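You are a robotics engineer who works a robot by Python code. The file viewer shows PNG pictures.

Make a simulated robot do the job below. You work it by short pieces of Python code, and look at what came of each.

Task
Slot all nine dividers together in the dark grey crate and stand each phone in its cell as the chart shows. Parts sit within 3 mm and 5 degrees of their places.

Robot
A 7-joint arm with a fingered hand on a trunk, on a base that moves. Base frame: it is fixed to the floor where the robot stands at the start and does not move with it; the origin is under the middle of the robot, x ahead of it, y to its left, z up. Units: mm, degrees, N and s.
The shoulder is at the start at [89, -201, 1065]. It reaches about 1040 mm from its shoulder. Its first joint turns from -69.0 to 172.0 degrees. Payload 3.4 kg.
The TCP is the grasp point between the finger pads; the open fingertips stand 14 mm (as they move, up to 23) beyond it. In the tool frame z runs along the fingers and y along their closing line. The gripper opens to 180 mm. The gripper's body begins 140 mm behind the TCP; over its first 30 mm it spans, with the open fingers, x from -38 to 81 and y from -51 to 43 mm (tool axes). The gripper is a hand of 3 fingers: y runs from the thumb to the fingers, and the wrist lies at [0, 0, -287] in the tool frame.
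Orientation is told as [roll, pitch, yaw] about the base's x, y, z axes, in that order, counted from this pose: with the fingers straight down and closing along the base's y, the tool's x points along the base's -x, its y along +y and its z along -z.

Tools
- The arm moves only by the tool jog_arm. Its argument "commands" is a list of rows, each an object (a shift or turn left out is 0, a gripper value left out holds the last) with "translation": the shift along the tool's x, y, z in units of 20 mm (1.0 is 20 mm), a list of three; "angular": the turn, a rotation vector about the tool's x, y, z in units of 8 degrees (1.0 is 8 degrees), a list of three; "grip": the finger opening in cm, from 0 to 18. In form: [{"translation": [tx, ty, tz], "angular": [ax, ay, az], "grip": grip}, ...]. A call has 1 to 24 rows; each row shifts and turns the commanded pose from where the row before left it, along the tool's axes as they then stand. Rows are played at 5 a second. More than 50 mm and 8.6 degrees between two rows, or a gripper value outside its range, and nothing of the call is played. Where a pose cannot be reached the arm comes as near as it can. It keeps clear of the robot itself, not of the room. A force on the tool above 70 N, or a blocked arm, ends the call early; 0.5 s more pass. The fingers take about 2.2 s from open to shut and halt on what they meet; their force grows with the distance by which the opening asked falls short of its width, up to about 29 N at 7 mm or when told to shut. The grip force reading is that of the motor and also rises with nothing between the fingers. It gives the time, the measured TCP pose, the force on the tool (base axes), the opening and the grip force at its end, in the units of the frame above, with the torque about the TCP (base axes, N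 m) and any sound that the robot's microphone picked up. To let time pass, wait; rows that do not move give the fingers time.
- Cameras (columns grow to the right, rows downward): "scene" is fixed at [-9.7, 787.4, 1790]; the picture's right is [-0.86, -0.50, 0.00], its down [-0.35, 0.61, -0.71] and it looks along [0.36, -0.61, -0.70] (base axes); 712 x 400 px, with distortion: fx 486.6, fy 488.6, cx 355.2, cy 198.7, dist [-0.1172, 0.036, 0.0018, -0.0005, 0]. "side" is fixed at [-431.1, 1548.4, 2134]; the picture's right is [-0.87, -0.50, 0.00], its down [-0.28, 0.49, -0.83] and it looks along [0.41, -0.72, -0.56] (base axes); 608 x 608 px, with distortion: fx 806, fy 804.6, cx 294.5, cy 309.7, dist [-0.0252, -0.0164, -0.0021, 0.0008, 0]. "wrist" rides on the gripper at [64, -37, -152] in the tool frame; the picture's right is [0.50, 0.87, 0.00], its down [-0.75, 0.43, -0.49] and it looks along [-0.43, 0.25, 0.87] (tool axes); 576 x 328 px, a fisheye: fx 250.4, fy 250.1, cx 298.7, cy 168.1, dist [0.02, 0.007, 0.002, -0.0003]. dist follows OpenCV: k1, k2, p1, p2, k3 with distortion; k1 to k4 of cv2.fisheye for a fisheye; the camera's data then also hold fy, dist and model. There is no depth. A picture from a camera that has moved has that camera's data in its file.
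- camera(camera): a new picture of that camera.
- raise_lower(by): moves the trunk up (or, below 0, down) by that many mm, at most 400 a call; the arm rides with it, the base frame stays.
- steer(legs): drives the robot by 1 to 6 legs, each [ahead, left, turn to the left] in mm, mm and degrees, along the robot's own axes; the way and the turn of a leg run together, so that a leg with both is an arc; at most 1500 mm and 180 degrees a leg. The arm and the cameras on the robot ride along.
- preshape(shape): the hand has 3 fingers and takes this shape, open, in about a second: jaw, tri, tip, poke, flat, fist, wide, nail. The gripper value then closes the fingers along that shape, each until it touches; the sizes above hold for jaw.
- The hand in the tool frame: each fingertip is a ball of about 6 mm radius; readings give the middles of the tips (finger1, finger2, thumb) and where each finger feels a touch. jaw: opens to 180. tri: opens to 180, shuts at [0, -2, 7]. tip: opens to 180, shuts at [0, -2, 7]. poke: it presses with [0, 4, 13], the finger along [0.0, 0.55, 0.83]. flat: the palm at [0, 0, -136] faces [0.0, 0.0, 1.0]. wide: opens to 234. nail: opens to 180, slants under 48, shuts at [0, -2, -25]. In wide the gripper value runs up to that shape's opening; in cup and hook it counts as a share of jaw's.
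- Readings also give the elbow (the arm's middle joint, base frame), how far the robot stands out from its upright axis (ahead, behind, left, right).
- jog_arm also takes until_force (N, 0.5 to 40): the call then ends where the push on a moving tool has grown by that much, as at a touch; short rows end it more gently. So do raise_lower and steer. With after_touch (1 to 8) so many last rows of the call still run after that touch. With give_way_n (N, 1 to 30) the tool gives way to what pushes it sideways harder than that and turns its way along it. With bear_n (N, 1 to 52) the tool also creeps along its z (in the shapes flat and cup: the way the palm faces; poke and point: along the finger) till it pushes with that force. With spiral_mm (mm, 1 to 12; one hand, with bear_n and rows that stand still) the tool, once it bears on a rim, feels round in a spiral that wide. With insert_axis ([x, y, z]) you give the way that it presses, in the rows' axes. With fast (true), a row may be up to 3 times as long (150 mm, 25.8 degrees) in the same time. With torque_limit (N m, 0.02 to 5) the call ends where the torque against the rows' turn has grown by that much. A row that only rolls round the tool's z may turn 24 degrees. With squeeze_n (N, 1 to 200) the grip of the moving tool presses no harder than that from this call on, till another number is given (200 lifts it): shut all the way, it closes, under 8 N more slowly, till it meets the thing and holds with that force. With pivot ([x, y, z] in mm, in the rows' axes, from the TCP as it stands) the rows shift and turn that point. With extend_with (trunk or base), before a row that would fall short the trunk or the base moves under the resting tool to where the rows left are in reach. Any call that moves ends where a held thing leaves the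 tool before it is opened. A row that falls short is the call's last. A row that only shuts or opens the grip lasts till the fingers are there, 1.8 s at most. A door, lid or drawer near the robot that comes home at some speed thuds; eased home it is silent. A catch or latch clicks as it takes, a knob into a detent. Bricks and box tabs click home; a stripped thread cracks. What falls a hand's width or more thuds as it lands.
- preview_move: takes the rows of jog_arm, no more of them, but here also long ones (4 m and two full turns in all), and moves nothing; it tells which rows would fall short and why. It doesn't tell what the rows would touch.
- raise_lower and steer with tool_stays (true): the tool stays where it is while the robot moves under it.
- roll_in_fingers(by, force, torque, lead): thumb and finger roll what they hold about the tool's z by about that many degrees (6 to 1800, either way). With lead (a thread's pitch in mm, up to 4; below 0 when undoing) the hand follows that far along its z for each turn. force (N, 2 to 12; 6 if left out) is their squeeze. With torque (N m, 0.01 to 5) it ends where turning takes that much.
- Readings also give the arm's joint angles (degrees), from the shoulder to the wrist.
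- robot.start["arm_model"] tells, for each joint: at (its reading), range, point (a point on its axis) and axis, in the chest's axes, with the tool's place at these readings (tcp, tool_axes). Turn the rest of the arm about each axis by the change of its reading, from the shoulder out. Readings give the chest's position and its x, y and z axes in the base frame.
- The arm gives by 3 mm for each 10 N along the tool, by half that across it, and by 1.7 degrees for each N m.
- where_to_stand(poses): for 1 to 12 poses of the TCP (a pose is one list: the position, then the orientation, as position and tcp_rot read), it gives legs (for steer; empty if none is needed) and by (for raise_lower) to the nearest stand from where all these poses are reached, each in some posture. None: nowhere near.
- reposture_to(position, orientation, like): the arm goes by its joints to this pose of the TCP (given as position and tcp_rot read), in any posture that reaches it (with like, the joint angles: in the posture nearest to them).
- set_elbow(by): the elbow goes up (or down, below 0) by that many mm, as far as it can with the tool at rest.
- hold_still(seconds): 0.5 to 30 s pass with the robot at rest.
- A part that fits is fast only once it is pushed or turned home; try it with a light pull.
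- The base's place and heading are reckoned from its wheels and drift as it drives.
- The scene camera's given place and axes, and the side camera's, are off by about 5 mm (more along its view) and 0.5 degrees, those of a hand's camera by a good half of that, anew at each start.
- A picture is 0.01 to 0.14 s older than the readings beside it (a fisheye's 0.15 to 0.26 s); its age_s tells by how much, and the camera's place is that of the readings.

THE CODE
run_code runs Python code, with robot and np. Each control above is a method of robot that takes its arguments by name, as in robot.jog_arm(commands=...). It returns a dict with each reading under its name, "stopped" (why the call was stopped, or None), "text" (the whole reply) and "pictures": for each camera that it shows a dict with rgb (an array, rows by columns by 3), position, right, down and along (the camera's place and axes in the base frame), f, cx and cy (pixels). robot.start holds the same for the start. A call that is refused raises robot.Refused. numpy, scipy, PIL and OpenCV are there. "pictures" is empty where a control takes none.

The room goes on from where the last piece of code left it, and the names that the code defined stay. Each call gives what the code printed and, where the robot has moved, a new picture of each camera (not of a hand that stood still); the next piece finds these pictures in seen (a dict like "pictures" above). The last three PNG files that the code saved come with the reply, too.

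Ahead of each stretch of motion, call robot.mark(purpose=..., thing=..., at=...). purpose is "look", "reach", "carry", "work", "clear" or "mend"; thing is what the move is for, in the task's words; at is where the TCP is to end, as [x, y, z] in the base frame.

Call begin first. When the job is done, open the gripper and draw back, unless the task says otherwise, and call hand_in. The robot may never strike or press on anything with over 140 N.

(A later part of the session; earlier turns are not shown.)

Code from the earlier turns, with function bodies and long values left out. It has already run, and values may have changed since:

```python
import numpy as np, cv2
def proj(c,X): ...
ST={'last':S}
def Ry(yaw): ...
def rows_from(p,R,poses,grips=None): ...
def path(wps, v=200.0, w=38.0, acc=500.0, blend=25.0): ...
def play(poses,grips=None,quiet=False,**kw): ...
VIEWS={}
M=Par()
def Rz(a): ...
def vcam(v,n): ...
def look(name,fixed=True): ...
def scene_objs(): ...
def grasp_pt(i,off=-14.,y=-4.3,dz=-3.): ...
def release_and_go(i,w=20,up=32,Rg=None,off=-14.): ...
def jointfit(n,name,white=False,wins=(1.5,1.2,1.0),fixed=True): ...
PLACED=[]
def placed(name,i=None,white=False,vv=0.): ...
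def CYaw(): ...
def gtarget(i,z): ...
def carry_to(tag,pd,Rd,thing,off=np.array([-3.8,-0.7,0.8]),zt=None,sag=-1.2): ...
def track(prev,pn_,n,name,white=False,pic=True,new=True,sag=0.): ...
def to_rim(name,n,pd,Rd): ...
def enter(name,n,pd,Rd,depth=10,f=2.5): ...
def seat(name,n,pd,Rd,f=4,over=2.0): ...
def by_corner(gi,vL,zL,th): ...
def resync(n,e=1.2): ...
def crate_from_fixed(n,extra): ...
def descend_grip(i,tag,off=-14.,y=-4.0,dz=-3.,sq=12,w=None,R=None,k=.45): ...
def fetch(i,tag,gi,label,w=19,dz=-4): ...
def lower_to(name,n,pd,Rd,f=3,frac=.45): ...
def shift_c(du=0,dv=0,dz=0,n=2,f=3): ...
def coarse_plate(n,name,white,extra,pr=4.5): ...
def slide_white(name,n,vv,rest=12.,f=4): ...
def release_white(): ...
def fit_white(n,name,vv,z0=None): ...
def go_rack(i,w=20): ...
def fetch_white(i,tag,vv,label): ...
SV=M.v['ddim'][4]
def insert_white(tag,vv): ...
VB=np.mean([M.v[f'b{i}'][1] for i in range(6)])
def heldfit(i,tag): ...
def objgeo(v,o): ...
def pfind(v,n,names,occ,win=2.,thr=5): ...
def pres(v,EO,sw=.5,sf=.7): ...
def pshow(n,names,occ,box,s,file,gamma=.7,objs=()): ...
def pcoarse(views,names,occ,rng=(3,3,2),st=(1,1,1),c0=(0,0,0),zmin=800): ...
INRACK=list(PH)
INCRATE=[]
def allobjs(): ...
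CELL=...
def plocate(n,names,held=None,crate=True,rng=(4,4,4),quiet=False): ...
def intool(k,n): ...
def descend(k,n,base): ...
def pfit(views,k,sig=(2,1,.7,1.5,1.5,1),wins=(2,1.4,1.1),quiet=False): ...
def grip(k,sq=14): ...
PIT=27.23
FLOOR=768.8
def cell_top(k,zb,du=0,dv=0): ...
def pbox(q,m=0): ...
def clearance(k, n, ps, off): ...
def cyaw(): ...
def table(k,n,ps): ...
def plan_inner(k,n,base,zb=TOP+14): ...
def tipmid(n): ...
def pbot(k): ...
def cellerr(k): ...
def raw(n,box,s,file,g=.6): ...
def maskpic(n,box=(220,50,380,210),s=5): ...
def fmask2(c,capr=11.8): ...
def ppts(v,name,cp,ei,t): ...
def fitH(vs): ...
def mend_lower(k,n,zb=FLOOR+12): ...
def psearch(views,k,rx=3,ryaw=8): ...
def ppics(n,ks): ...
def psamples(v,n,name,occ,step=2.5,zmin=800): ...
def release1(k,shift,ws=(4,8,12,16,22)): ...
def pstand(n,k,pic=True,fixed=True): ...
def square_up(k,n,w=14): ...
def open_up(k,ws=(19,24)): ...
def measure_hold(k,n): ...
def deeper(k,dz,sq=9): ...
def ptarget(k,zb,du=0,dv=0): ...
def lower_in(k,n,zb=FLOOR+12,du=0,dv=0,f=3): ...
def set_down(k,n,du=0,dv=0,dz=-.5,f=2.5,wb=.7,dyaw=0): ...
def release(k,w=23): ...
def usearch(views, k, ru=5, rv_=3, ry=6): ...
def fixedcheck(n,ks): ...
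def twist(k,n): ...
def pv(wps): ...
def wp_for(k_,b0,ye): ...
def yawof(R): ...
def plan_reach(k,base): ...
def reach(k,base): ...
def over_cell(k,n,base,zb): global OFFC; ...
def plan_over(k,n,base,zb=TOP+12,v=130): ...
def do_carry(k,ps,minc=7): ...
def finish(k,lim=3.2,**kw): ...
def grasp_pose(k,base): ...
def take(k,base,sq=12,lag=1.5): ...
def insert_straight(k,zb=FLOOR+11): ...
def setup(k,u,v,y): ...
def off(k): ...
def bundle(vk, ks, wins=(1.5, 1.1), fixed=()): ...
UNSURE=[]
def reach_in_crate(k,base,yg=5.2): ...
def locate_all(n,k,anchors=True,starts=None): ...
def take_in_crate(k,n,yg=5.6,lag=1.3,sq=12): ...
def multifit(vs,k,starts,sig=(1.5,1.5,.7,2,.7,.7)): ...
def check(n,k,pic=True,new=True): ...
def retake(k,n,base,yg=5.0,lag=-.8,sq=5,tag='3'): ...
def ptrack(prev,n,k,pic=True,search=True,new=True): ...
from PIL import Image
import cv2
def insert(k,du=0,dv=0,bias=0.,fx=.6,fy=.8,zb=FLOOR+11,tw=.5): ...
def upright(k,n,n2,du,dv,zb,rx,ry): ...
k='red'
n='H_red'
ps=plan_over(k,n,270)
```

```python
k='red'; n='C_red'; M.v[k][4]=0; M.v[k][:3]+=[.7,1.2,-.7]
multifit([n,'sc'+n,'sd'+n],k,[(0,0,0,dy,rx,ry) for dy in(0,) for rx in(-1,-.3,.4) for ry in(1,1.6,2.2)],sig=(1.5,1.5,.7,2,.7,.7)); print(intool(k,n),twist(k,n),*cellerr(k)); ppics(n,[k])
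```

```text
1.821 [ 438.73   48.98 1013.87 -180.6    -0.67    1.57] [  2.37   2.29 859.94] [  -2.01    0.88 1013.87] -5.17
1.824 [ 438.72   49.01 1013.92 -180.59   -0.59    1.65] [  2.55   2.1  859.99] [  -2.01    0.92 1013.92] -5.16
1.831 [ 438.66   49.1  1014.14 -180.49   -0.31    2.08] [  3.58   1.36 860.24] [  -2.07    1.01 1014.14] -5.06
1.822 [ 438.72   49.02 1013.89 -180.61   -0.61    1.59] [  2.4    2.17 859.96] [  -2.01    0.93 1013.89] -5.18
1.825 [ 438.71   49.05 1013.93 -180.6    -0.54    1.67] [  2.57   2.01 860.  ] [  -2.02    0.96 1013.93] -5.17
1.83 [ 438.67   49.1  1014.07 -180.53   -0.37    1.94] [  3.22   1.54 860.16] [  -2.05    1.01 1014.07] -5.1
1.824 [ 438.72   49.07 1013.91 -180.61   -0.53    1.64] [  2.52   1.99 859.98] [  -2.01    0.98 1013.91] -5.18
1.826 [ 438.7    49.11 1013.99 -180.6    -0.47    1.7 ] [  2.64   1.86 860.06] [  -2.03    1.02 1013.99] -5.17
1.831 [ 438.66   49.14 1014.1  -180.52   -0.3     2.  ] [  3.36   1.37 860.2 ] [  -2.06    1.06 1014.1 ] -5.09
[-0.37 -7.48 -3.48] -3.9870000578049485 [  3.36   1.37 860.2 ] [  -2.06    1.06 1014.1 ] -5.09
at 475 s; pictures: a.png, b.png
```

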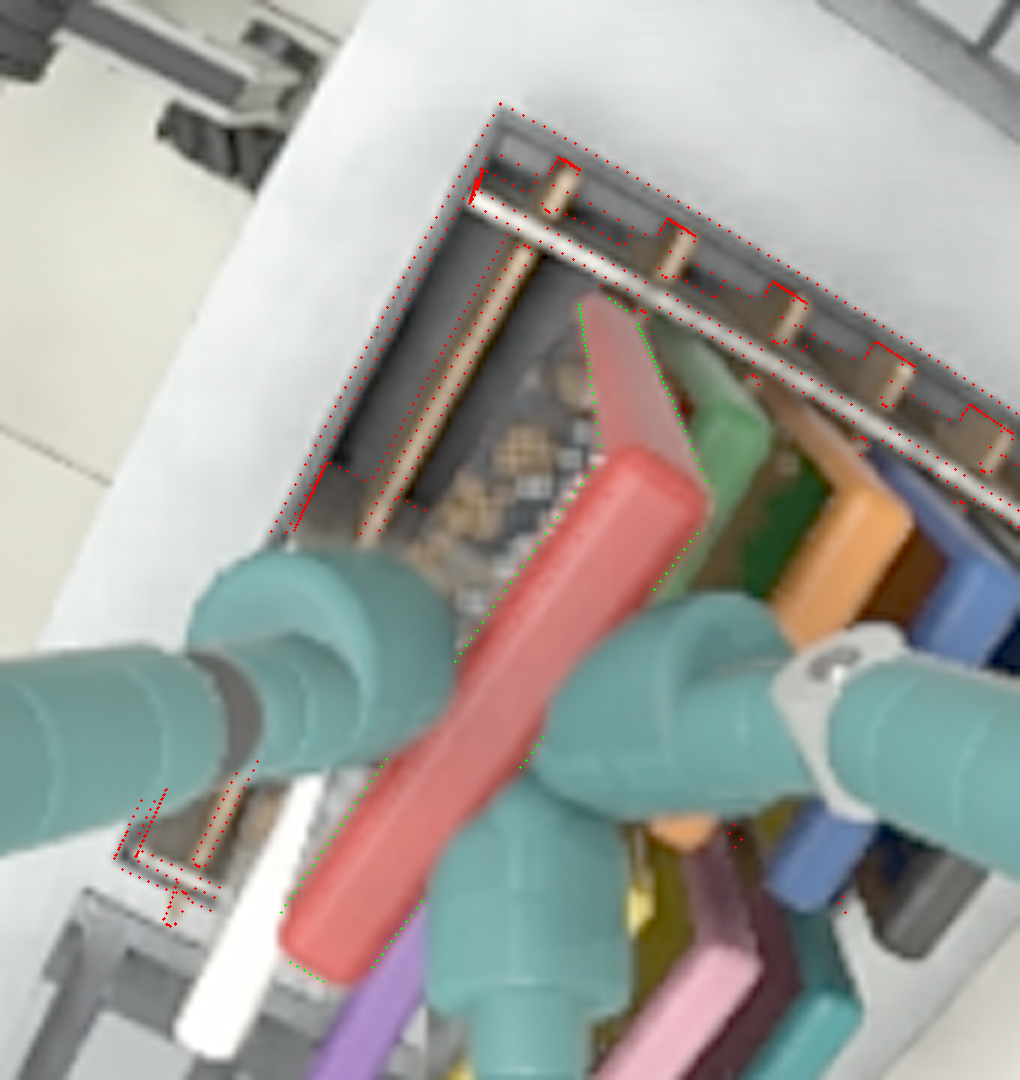

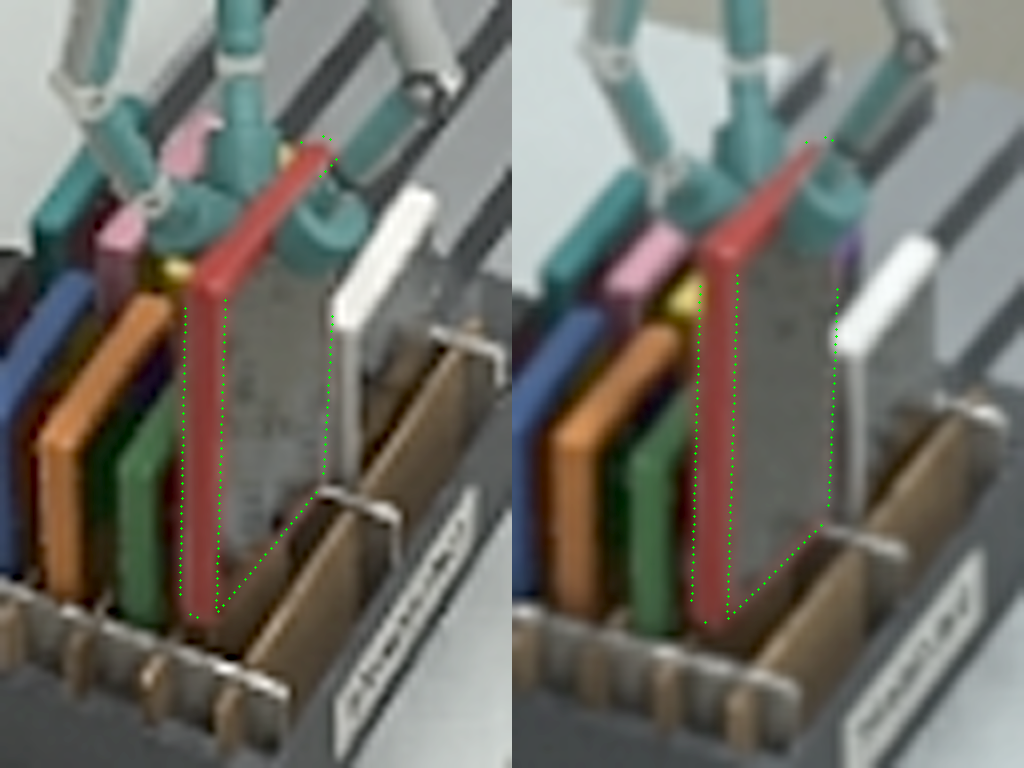

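```python
M.v['red'][4:]=[-.42,1.85]
r=insert('red',du=1.4,dv=-.1,bias=0.,fx=.7,fy=.9,tw=.55,zb=FLOOR+9)
```

```text
shift [  2.9  -0.9 -82.5]
t 479.6 pos [446.5, 49.5, 927.4] rot [-1.6, 0.0, -83.6] | meas-cmd [-3.3 -3.8  2.8] [ 0.19 -0.06  0.13] | F [0.9, 0.4, -2.1] T [0.01, -0.05, 0.0] w 15.1 ff 9.5 stop None
[[3.1, 3.8, 5.9], [-7.5, 3.5, 5.3], [-0.5, -16.9, 6.2]]
E_red scores [458, 323] n 829 med 0.25 tcp [446.59  48.31 927.79] [ -1.29   0.05 -83.48] true-cmd [-3.17 -4.99  3.14] true-meas [ 0.09 -1.19  0.39]
fits [(0.592, [0.7, -1.0]), (0.592, [0.9, -1.1]), (0.589, [0.5, -0.9])]
change in hand [ 0.03 -0.01  0.21  0.1   0.03  0.45] in tool [-0.39 -7.45 -3.69] twist -3.9 tilt [-0.05  0.83] | cell error bottom, top, yaw [  0.67  -0.99 777.66] [ -1.57  -1.06 931.64] -1.93
at 480 s; pictures: scene, wrist, side, a.png, b.png
```

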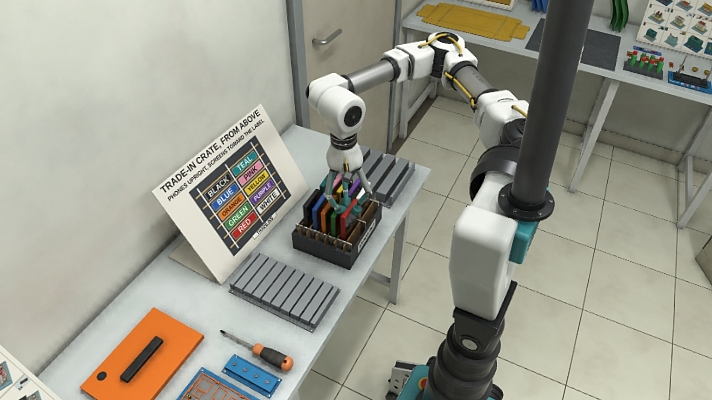

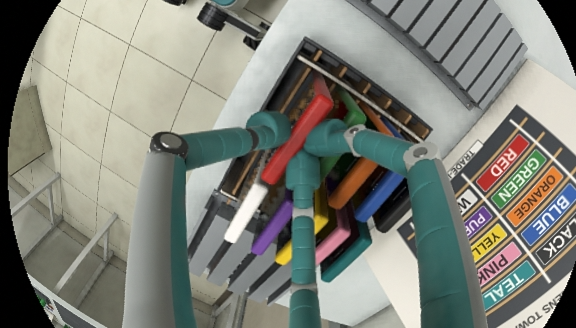

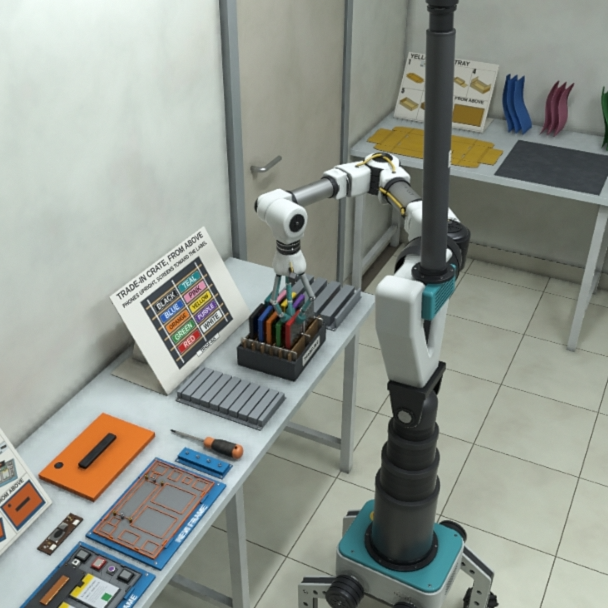

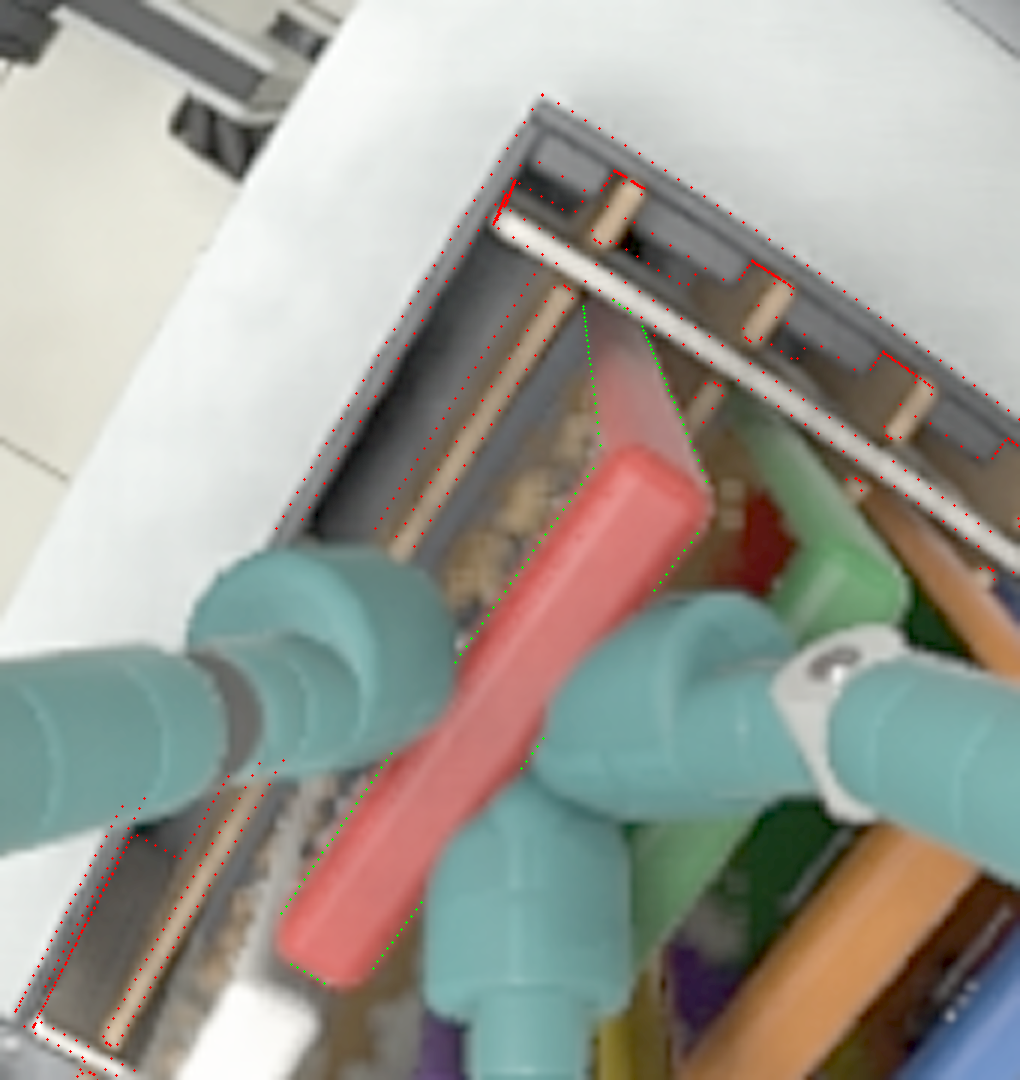

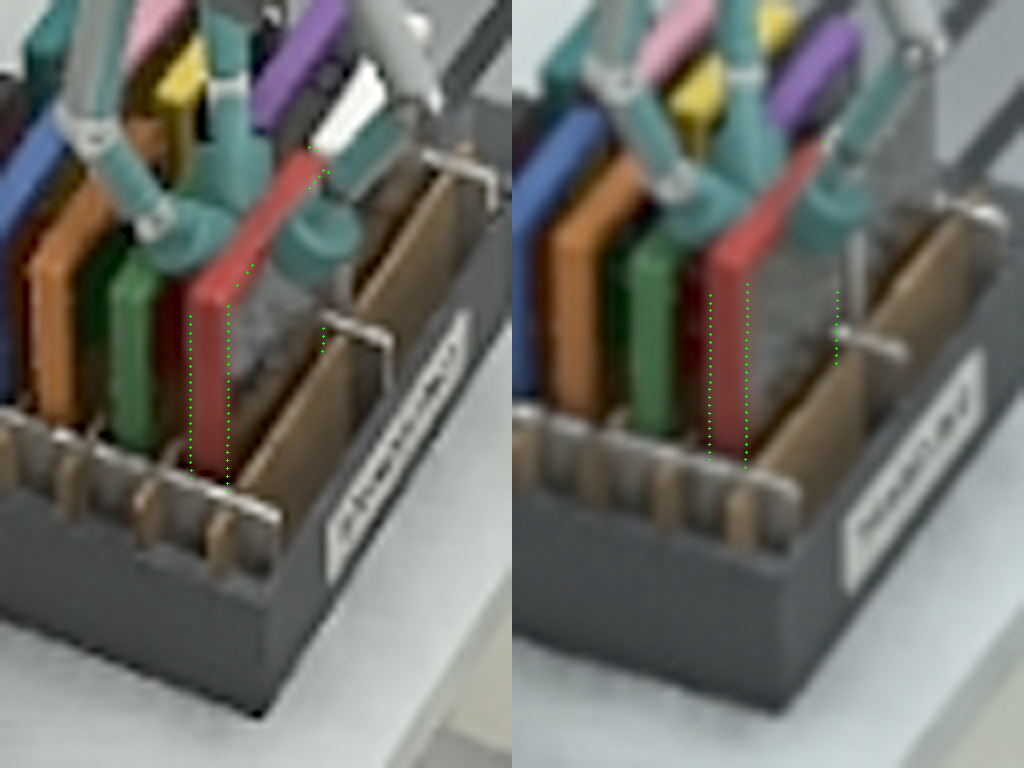

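```python
r=set_down('red','E_red',du=2.0,dv=-.5,dz=.8,wb=1.)
```

```text
shift [1.3 0.5] down 8.1
t 481.4 pos [448.0, 51.9, 919.5] rot [-1.5, 0.0, -83.7] | meas-cmd [-3.1 -2.   2.9] [ 0.2  -0.16  0.03] | F [0.0, -0.4, 0.6] T [0.01, 0.04, -0.03] w 15.1 ff 9.8 stop None
F_red scores [454, 455] n 868 med 0.26 tcp [447.99  49.72 919.87] [ -1.22  -0.03 -83.5 ] true-cmd [-3.06 -4.18  3.28] true-meas [-0.01 -2.18  0.37]
fits [(0.6, [2.6, -0.7]), (0.586, [1.9, -0.4]), (0.584, [1.6, -0.1])]
change in hand [ 0.14 -0.13 -0.1  -0.47  0.25  0.02] in tool [-0.54 -7.32 -3.59] twist -4.3 tilt [0.27 0.94] | cell error bottom, top, yaw [  2.55  -0.73 769.64] [  0.06   0.1  923.61] -2.42
at 481 s; pictures: scene, wrist, side, a.png, b.png
```

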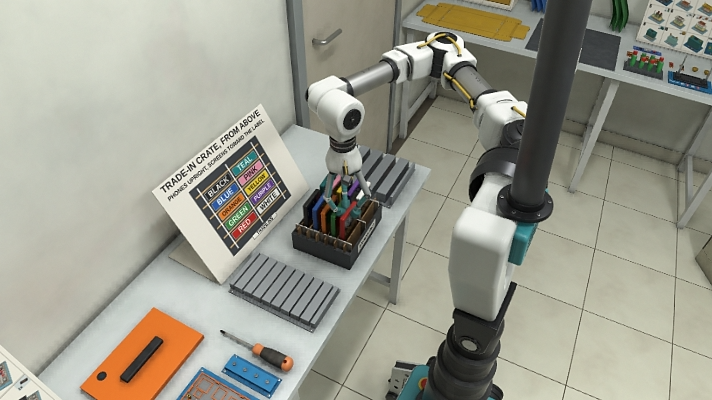

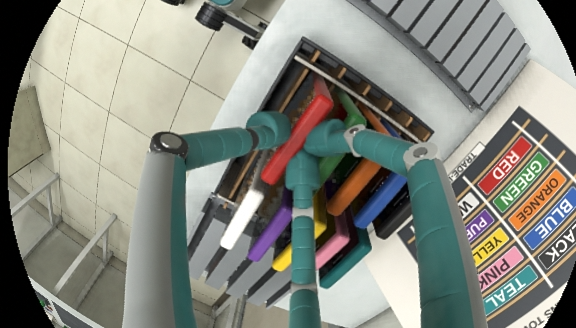

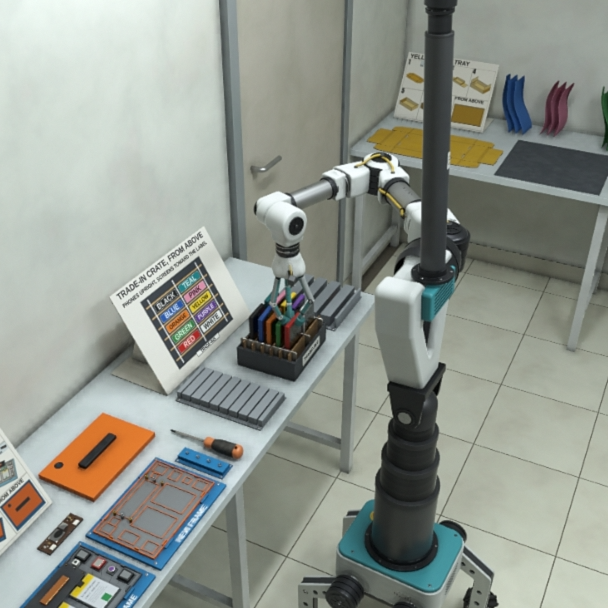

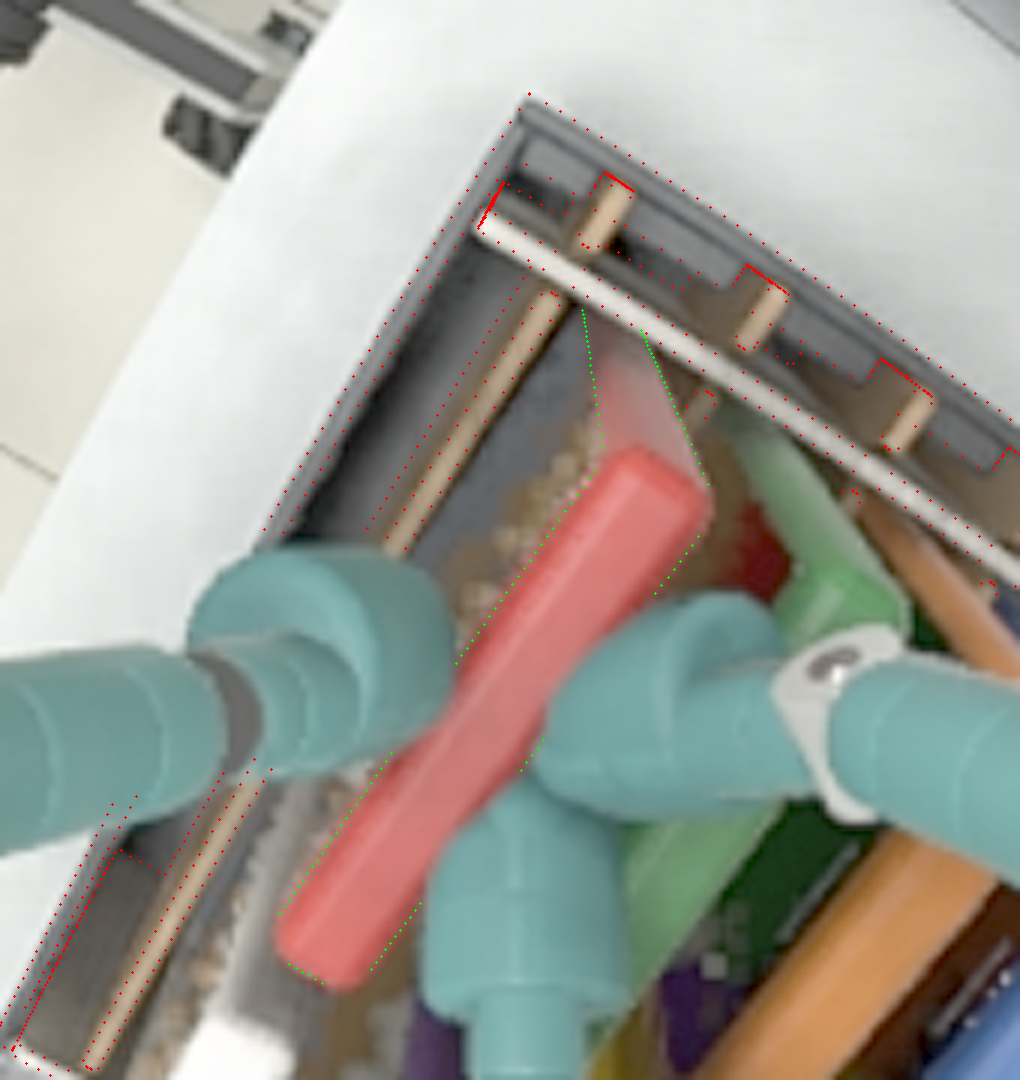

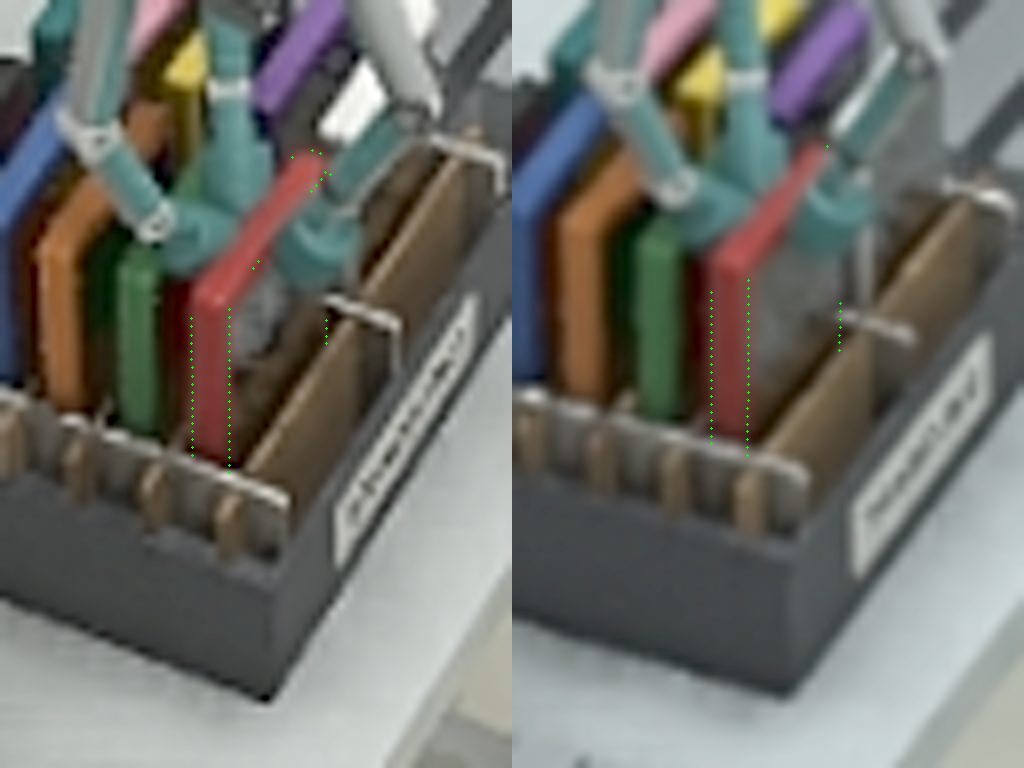

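```python
r=release('red'); robot.hold_still(seconds=1.0); setup('red',0,-.3,0.); UNSURE[:]=['green']; check('R_red','red')
k='red'; q=M.v[k].copy(); multifit(['R_red'],k,[(du,0,0,dy,0,0) for du in(-1,0,1) for dy in(-1,1)],sig=(2,1.5,.4,2,.02,.02)); M.v[k]=q
fixedcheck('R_red',['red','green','white','purple','orange'])
```

```text
t 484.3 pos [448.1, 53.1, 945.7] rot [-1.4, -0.1, -83.5] | meas-cmd [-3.  -0.8  3.1] [ 0.11 -0.27  0.23] | F [-1.2, 0.2, -0.8] T [-0.01, -0.03, -0.02] w 22.3 ff 0.0 stop None
[[15.1, 8.7, 6.8], [-15.9, 8.3, 6.6], [-0.2, -18.1, 7.7]] None
R_red scores [443, 444] n 801 med 0.24 tcp [447.66  51.26 946.57] [ -1.24   0.08 -83.5 ] true-cmd [-3.39 -2.64  3.99] true-meas [-0.44 -1.84  0.87]
red stands off by [1.46, -0.2, -2.44] score 0.585 | others [(np.float64(0.405), [0.15, -0.23, -5.11]), (np.float64(0.394), [-0.52, 1.45, -1.89])]
1.561 [442.14  48.15 923.25 181.92  -0.     0.  ] [  1.34  -0.21 769.25] [  1.33  -0.21 923.25] -2.65
1.431 [441.17  49.7  922.83 184.76  -0.     0.  ] [  0.49   1.42 768.83] [  0.49   1.42 922.83] 0.19
1.563 [442.19  48.2  923.24 182.09  -0.     0.  ] [  1.39  -0.16 769.24] [  1.38  -0.17 923.24] -2.48
1.564 [442.18  48.19 923.24 182.1   -0.     0.  ] [  1.38  -0.17 769.24] [  1.37  -0.17 923.24] -2.47
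1.558 [442.24  48.05 923.16 182.04  -0.     0.  ] [  1.43  -0.32 769.16] [  1.42  -0.32 923.16] -2.53
1.564 [442.19  48.21 923.2  182.13  -0.     0.  ] [  1.39  -0.15 769.2 ] [  1.39  -0.16 923.2 ] -2.44
red fixed cams: top off by [ 1.2 -0.1] yaw -2.71
green fixed cams: top off by [0.8 1.3] yaw 0.76
white fixed cams: top off by [-1.6  1. ] yaw 2.07
purple fixed cams: top off by [0.2 0. ] yaw 1.03
orange fixed cams: top off by [1.7 0.8] yaw 0.08
at 485 s; pictures: scene, wrist, side, a.png
```

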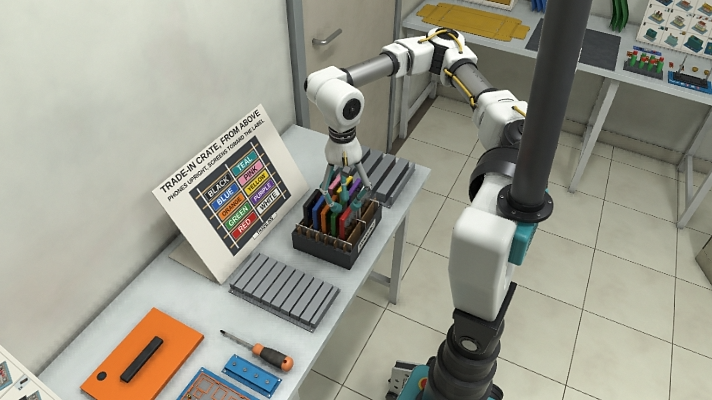

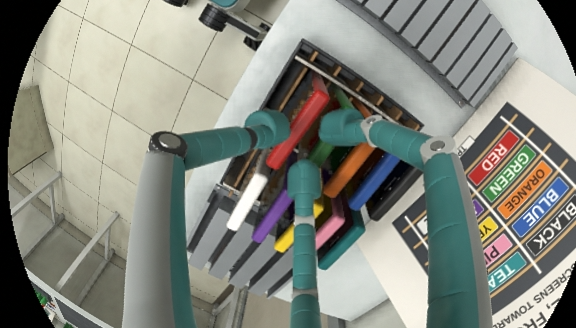

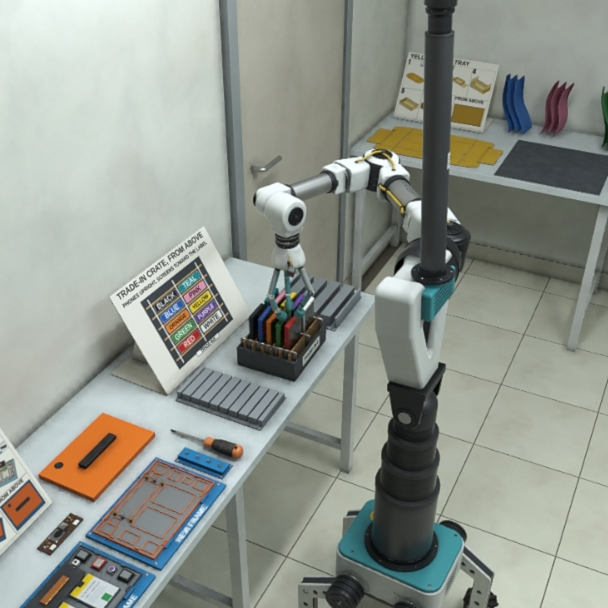

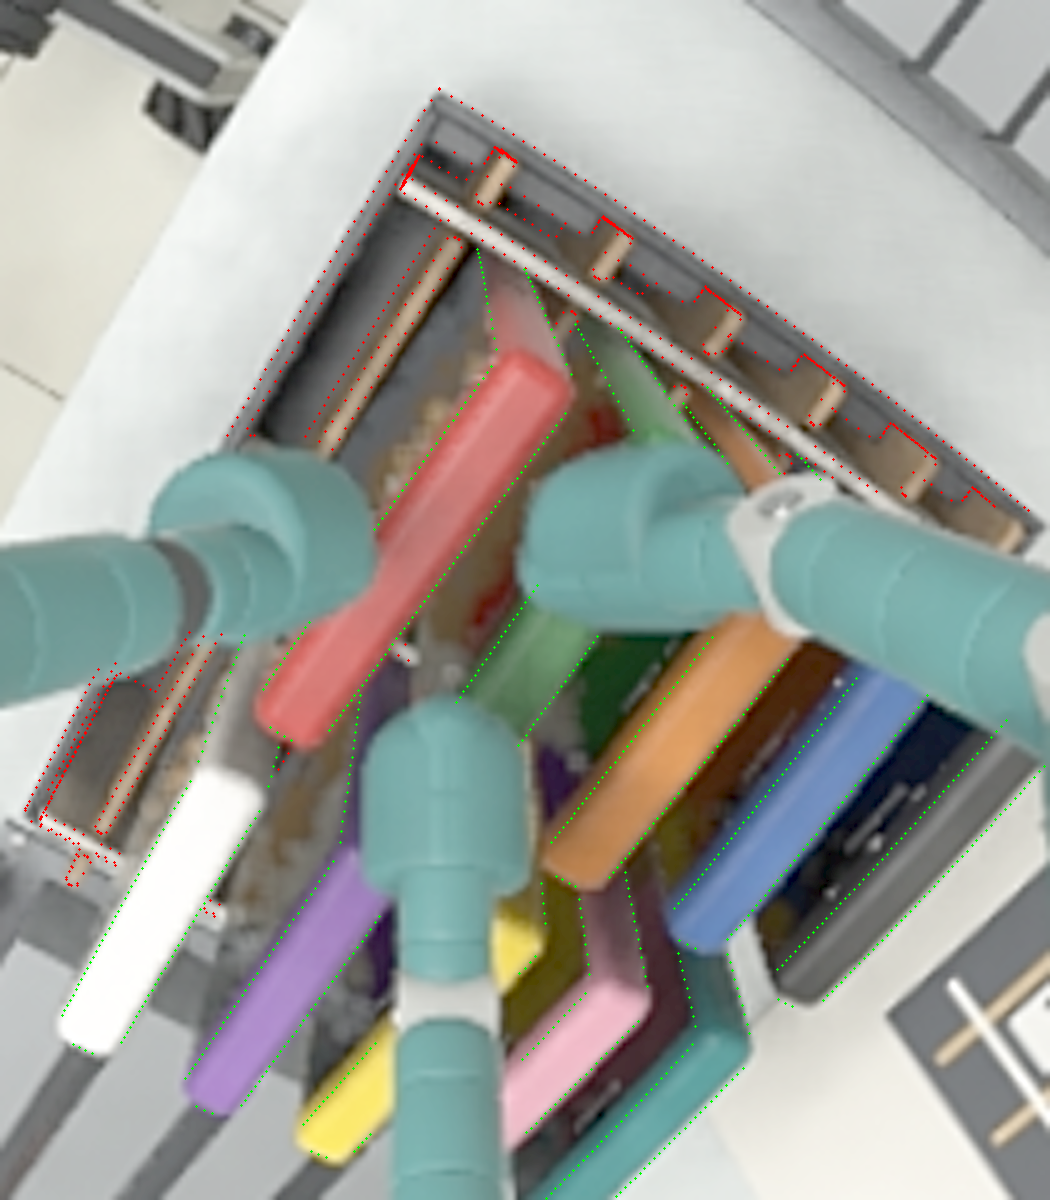

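```python
p=ST['p'].copy(); pn=np.array([470.,30.,1055.]); Rn=Ry(cyaw()+270)
ps=path([(p+[0,0,35],ST['R']),(pn,Rn)],v=110,acc=180,blend=15)
gs=[None if q[2]<p[2]+18 else 130 for q,_ in ps]
t=robot.preview_move(commands=rows_from(ST['p'],ST['R'],ps))['text']; print(t[:200]); assert 'every row is in reach' in t
robot.mark(purpose='clear',thing='red phone and the filled crate',at=pn.tolist())
r=play(ps+[ps[-1]]*3,gs+[130]*3); print(r['fingertips'])
UNSURE[:]=[]
look('Z1'); locate_all('Z1',None)
pshow('Z1',INCRATE,allobjs(),(215,20,425,230),5,'a.png',.6,objs=[('crate',)]+PLACED)
```

```text
every row is in reach
fingertips at the last pose, as now bent (base frame): [[475.0, 44.0, 1051.0], [477.0, 14.0, 1051.0], [449.0, 26.0, 1051.0]]
t 487.8 pos [468.1, 28.9, 1059.1] rot [-0.2, -0.2, -85.1] | meas-cmd [-1.9 -1.1  4.1] [-0.22  0.18  0.33] | F [-0.3, 0.0, 0.3] T [-0.01, 0.03, 0.0] w 131.0 ff 0.0 stop None
[[62.6, 34.9, 7.7], [-61.6, 36.0, 7.3], [0.1, -71.2, 8.1]]
Z1 scores [525, 526] n 932 med 0.24 tcp [ 467.77   25.66 1059.05] [  0.01  -0.01 -85.16] true-cmd [-2.23 -4.34  4.05] true-meas [-0.33 -3.24 -0.05]
at 488 s; pictures: scene, wrist, side, a.png
```

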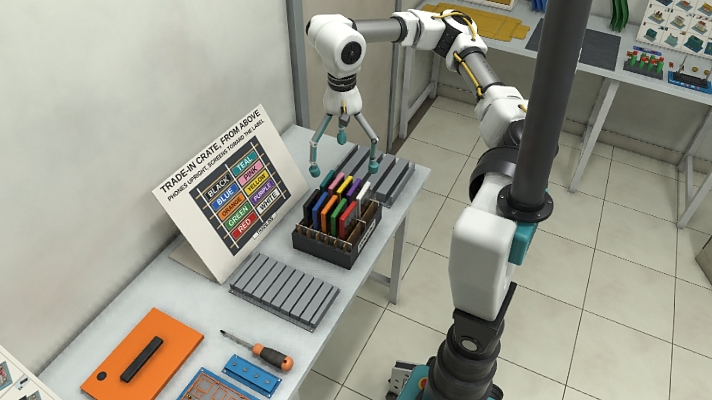

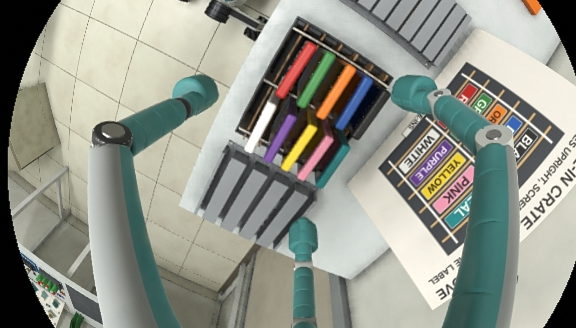

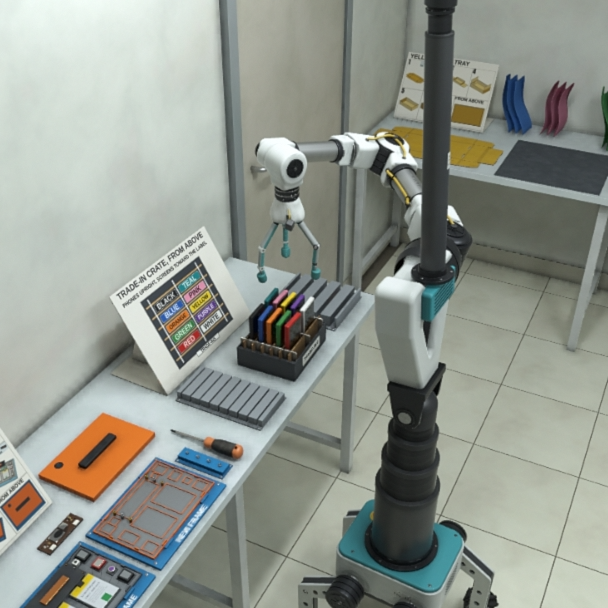

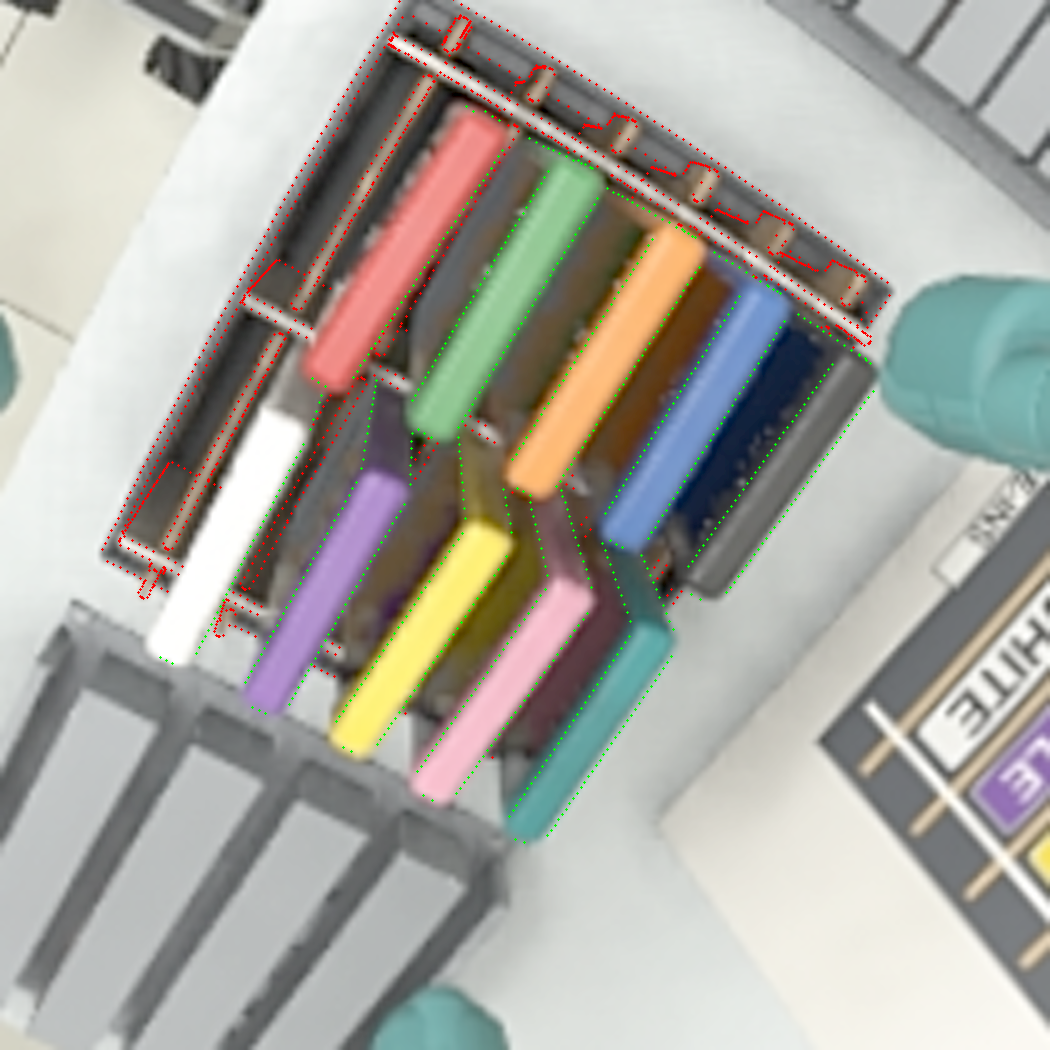

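```python
ALL=['black','blue','orange','green','red','teal','pink','yellow','purple','white']
before={k:M.v[k].copy() for k in ALL}
no=lambda *x:[k for k in ALL if k not in x]
vk={'Z1':(ALL,ALL),'scZ1':(ALL,ALL),'sdZ1':(ALL,ALL),'R_red':(ALL,ALL),
    'R3_green':(no('red','green'),no('red')),'A_red':(['teal','pink','yellow','purple','white'],no('red')),'scA_red':(no('red','green'),no('red')),'sdA_red':(no('red','green'),no('red')),
    'A_white':(['teal','pink','yellow','blue','orange'],no('red','green','white')),'R2_green':(no('red','green'),no('red'))}
bundle(vk,ALL,wins=(1.6,1.3,1.1))
for k in ALL: print(k,'dist',round(float(np.hypot(*off(k)[:2])),2))
pshow('Z1',ALL,allobjs(),(228,18,398,196),6,'a.png',.6,objs=[('crate',)]+PLACED)
ims=[]
for f in('sc','sd'):
    u=proj(vcam(M.v,f+'Z1'),np.array([498,10,860.]))[0].astype(int); c=VIEWS[f+'Z1']['rgb'][u[1]-55:u[1]+55,u[0]-52:u[0]+52]
    ims.append(cv2.resize((255*(c/255.)**.7).astype(np.uint8),None,fx=7,fy=7,interpolation=cv2.INTER_CUBIC))
Image.fromarray(np.hstack(ims)).save('b.png')
```

```text
black [-0.64, 1.08, -0.1] z 922.3 sd [0.17 0.16 0.17] n 337 med 0.21
blue [0.15, 1.44, 2.54] z 922.3 sd [0.1  0.1  0.13] n 455 med 0.23
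orange [1.0, 1.38, 0.6] z 922.3 sd [0.09 0.09 0.16] n 429 med 0.17
green [0.32, 1.42, 1.28] z 922.6 sd [0.12 0.14 0.27] n 193 med 0.23
red [1.68, -0.14, -2.45] z 922.9 sd [0.1  0.16 0.15] n 234 med 0.24
teal [-1.19, -0.18, 1.95] z 921.7 sd [0.1  0.17 0.14] n 336 med 0.2
pink [-1.16, -0.96, -1.27] z 921.8 sd [0.08 0.16 0.11] n 354 med 0.15
yellow [-0.06, 1.13, -1.63] z 921.7 sd [0.08 0.2  0.11] n 361 med 0.16
purple [0.34, -0.08, 1.37] z 921.9 sd [0.09 0.28 0.11] n 358 med 0.29
white [-1.17, 0.82, 1.22] z 921.9 sd [0.07 0.29 0.09] n 471 med 0.25
black dist 1.26
blue dist 1.45
orange dist 1.7
green dist 1.46
red dist 1.69
teal dist 1.2
pink dist 1.51
yellow dist 1.13
purple dist 0.35
white dist 1.43
at 488 s; pictures: a.png, b.png
```

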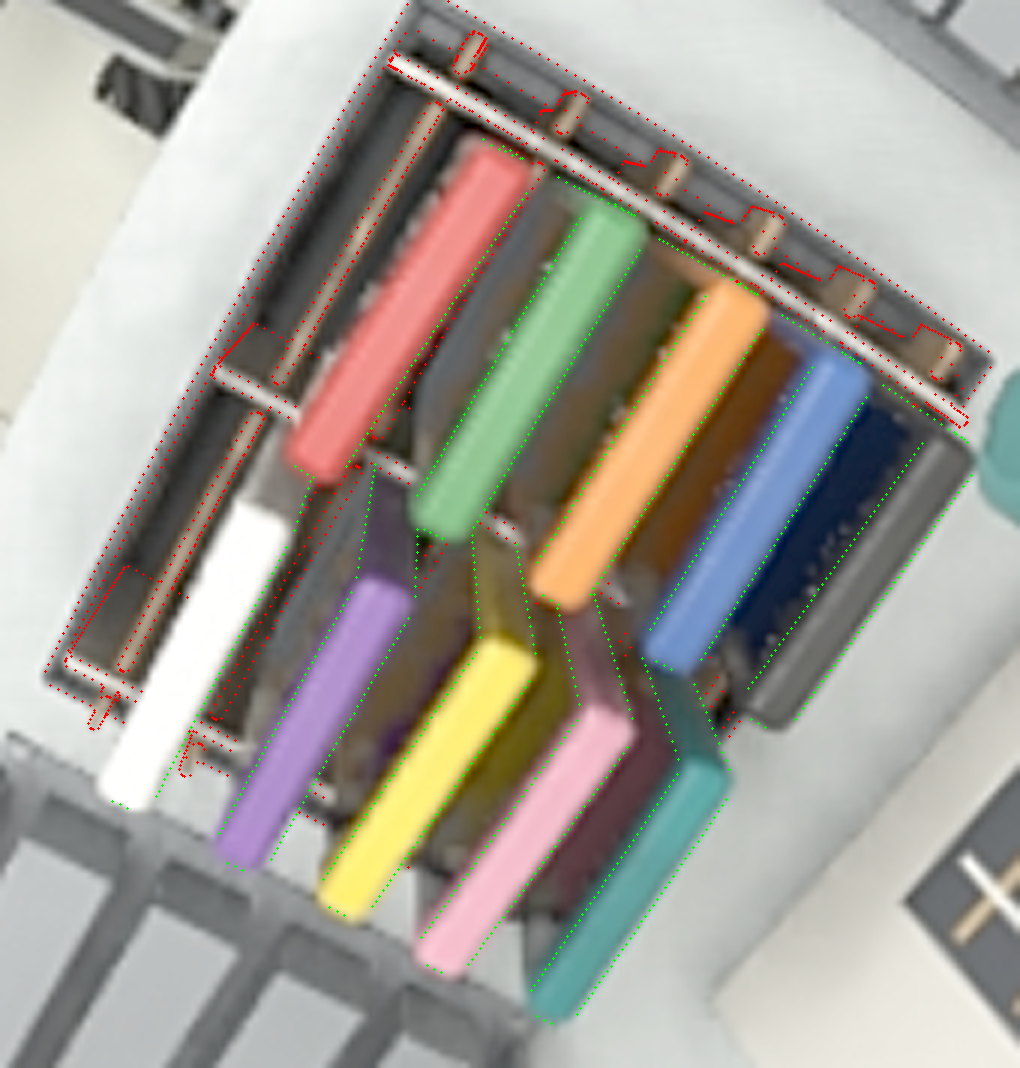

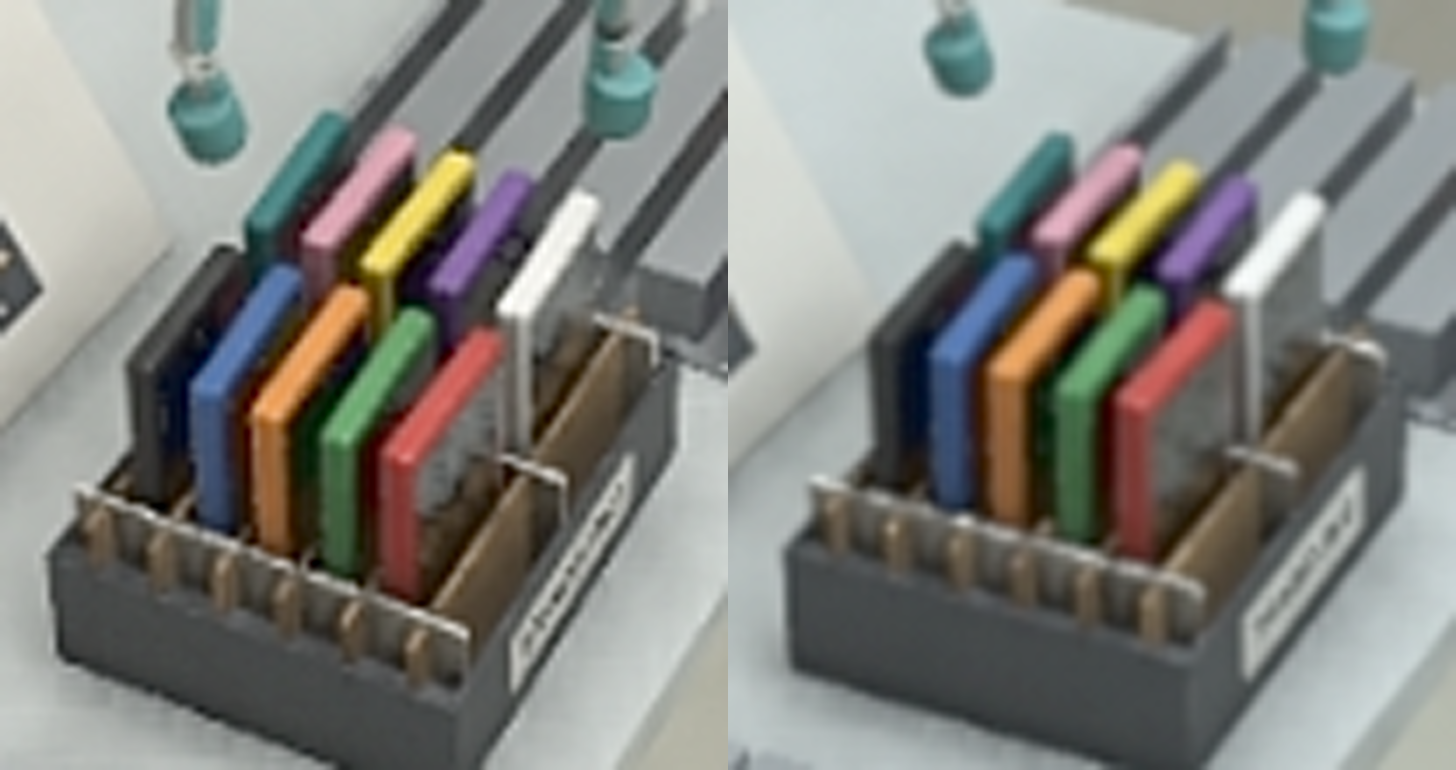

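```python
def rect(n,z,s=5,U=100,V=115):
    cam=vcam(M.v,n); us=np.arange(U,-U,-1/s); vs=np.arange(V,-V,-1/s); uu,vv=np.meshgrid(us,vs,indexing='ij')
    c=M.v['crate']; Q=np.stack([uu.ravel(),vv.ravel(),0*uu.ravel()],1)@Rz(c[2]).T+[c[0],c[1],z]; P=proj(cam,Q).astype(np.float32)
    im=cv2.remap(VIEWS[n]['rgb'],P[:,0].reshape(uu.shape),P[:,1].reshape(uu.shape),cv2.INTER_CUBIC); return im,us,vs
n='Z1'; s=5
im,us,vs=rect(n,921.0,s,75,95); o=(255*(im/255.)**.7).astype(np.uint8).copy()
px=lambda u,v:(int(round((vs[0]-v)*s)),int(round((us[0]-u)*s)))
for k in ALL:
    i,j=CELL[k]; u0,v0=i*PIT,VB+j*SV/2
    cv2.rectangle(o,px(u0+6.33,v0+37),px(u0-6.33,v0-37),(0,255,255),1)
    # middle of the bright top face, by colour likeness
    col=np.median(im[px(u0+2,v0)[1]:px(u0-2,v0)[1],px(u0,v0+20)[0]:px(u0,v0-20)[0]].reshape(-1,3),0); out=[]
    for dv in(22,-22):
        a=im[px(u0+12,0)[1]:px(u0-12,0)[1],px(0,v0+dv+6)[0]:px(0,v0+dv-6)[0]].astype(float).mean(1); d=np.linalg.norm(a-col,axis=1); m=len(d)//2
        e=[]
        for sg in(-1,1):
            seg=d[m::sg][:55]; g=np.diff(seg); g[:15]=0; jx=np.argmax(g); e.append(-sg*(jx+.5)/s)
        out.append((np.mean(e),e[0]-e[1]))
    print(k,'u',round(np.mean([x[0] for x in out]),2),'width',round(np.mean([x[1] for x in out]),1),'yaw',round(float(np.degrees((out[1][0]-out[0][0])/44)),1),'| fit',off(k))
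Image.fromarray(o).save('a.png')
im,us,vs=rect(n,848.6,s,95,110); o=(255*(im/255.)**.6).astype(np.uint8).copy()
for i in range(6):
    for v in np.arange(-100,101,4): cv2.circle(o,px((i-2.5)*PIT,v),1,(0,255,255),-1)
for j in(-1,0,1):
    for u in np.arange(-82,83,4): cv2.circle(o,px(u,j*SV),1,(255,0,0),-1)
Image.fromarray(o).save('b.png')
```

```text
black u -0.4 width 11.0 yaw 0.3 | fit [-0.64, 1.08, -0.1]
blue u -0.15 width 11.3 yaw 3.3 | fit [0.15, 1.44, 2.54]
orange u 0.25 width 13.1 yaw 1.2 | fit [1.0, 1.38, 0.6]
green u 0.45 width 11.3 yaw 1.4 | fit [0.32, 1.42, 1.28]
red u -0.65 width 12.1 yaw -2.0 | fit [1.68, -0.14, -2.45]
teal u -1.65 width 11.5 yaw 2.0 | fit [-1.19, -0.18, 1.95]
pink u -2.25 width 12.1 yaw -2.0 | fit [-1.16, -0.96, -1.27]
yellow u -1.1 width 12.0 yaw -1.8 | fit [-0.06, 1.13, -1.63]
purple u -0.6 width 9.8 yaw 0.5 | fit [0.34, -0.08, 1.37]
white u -1.8 width 12.2 yaw 0.8 | fit [-1.17, 0.82, 1.22]
at 488 s; pictures: a.png, b.png
```

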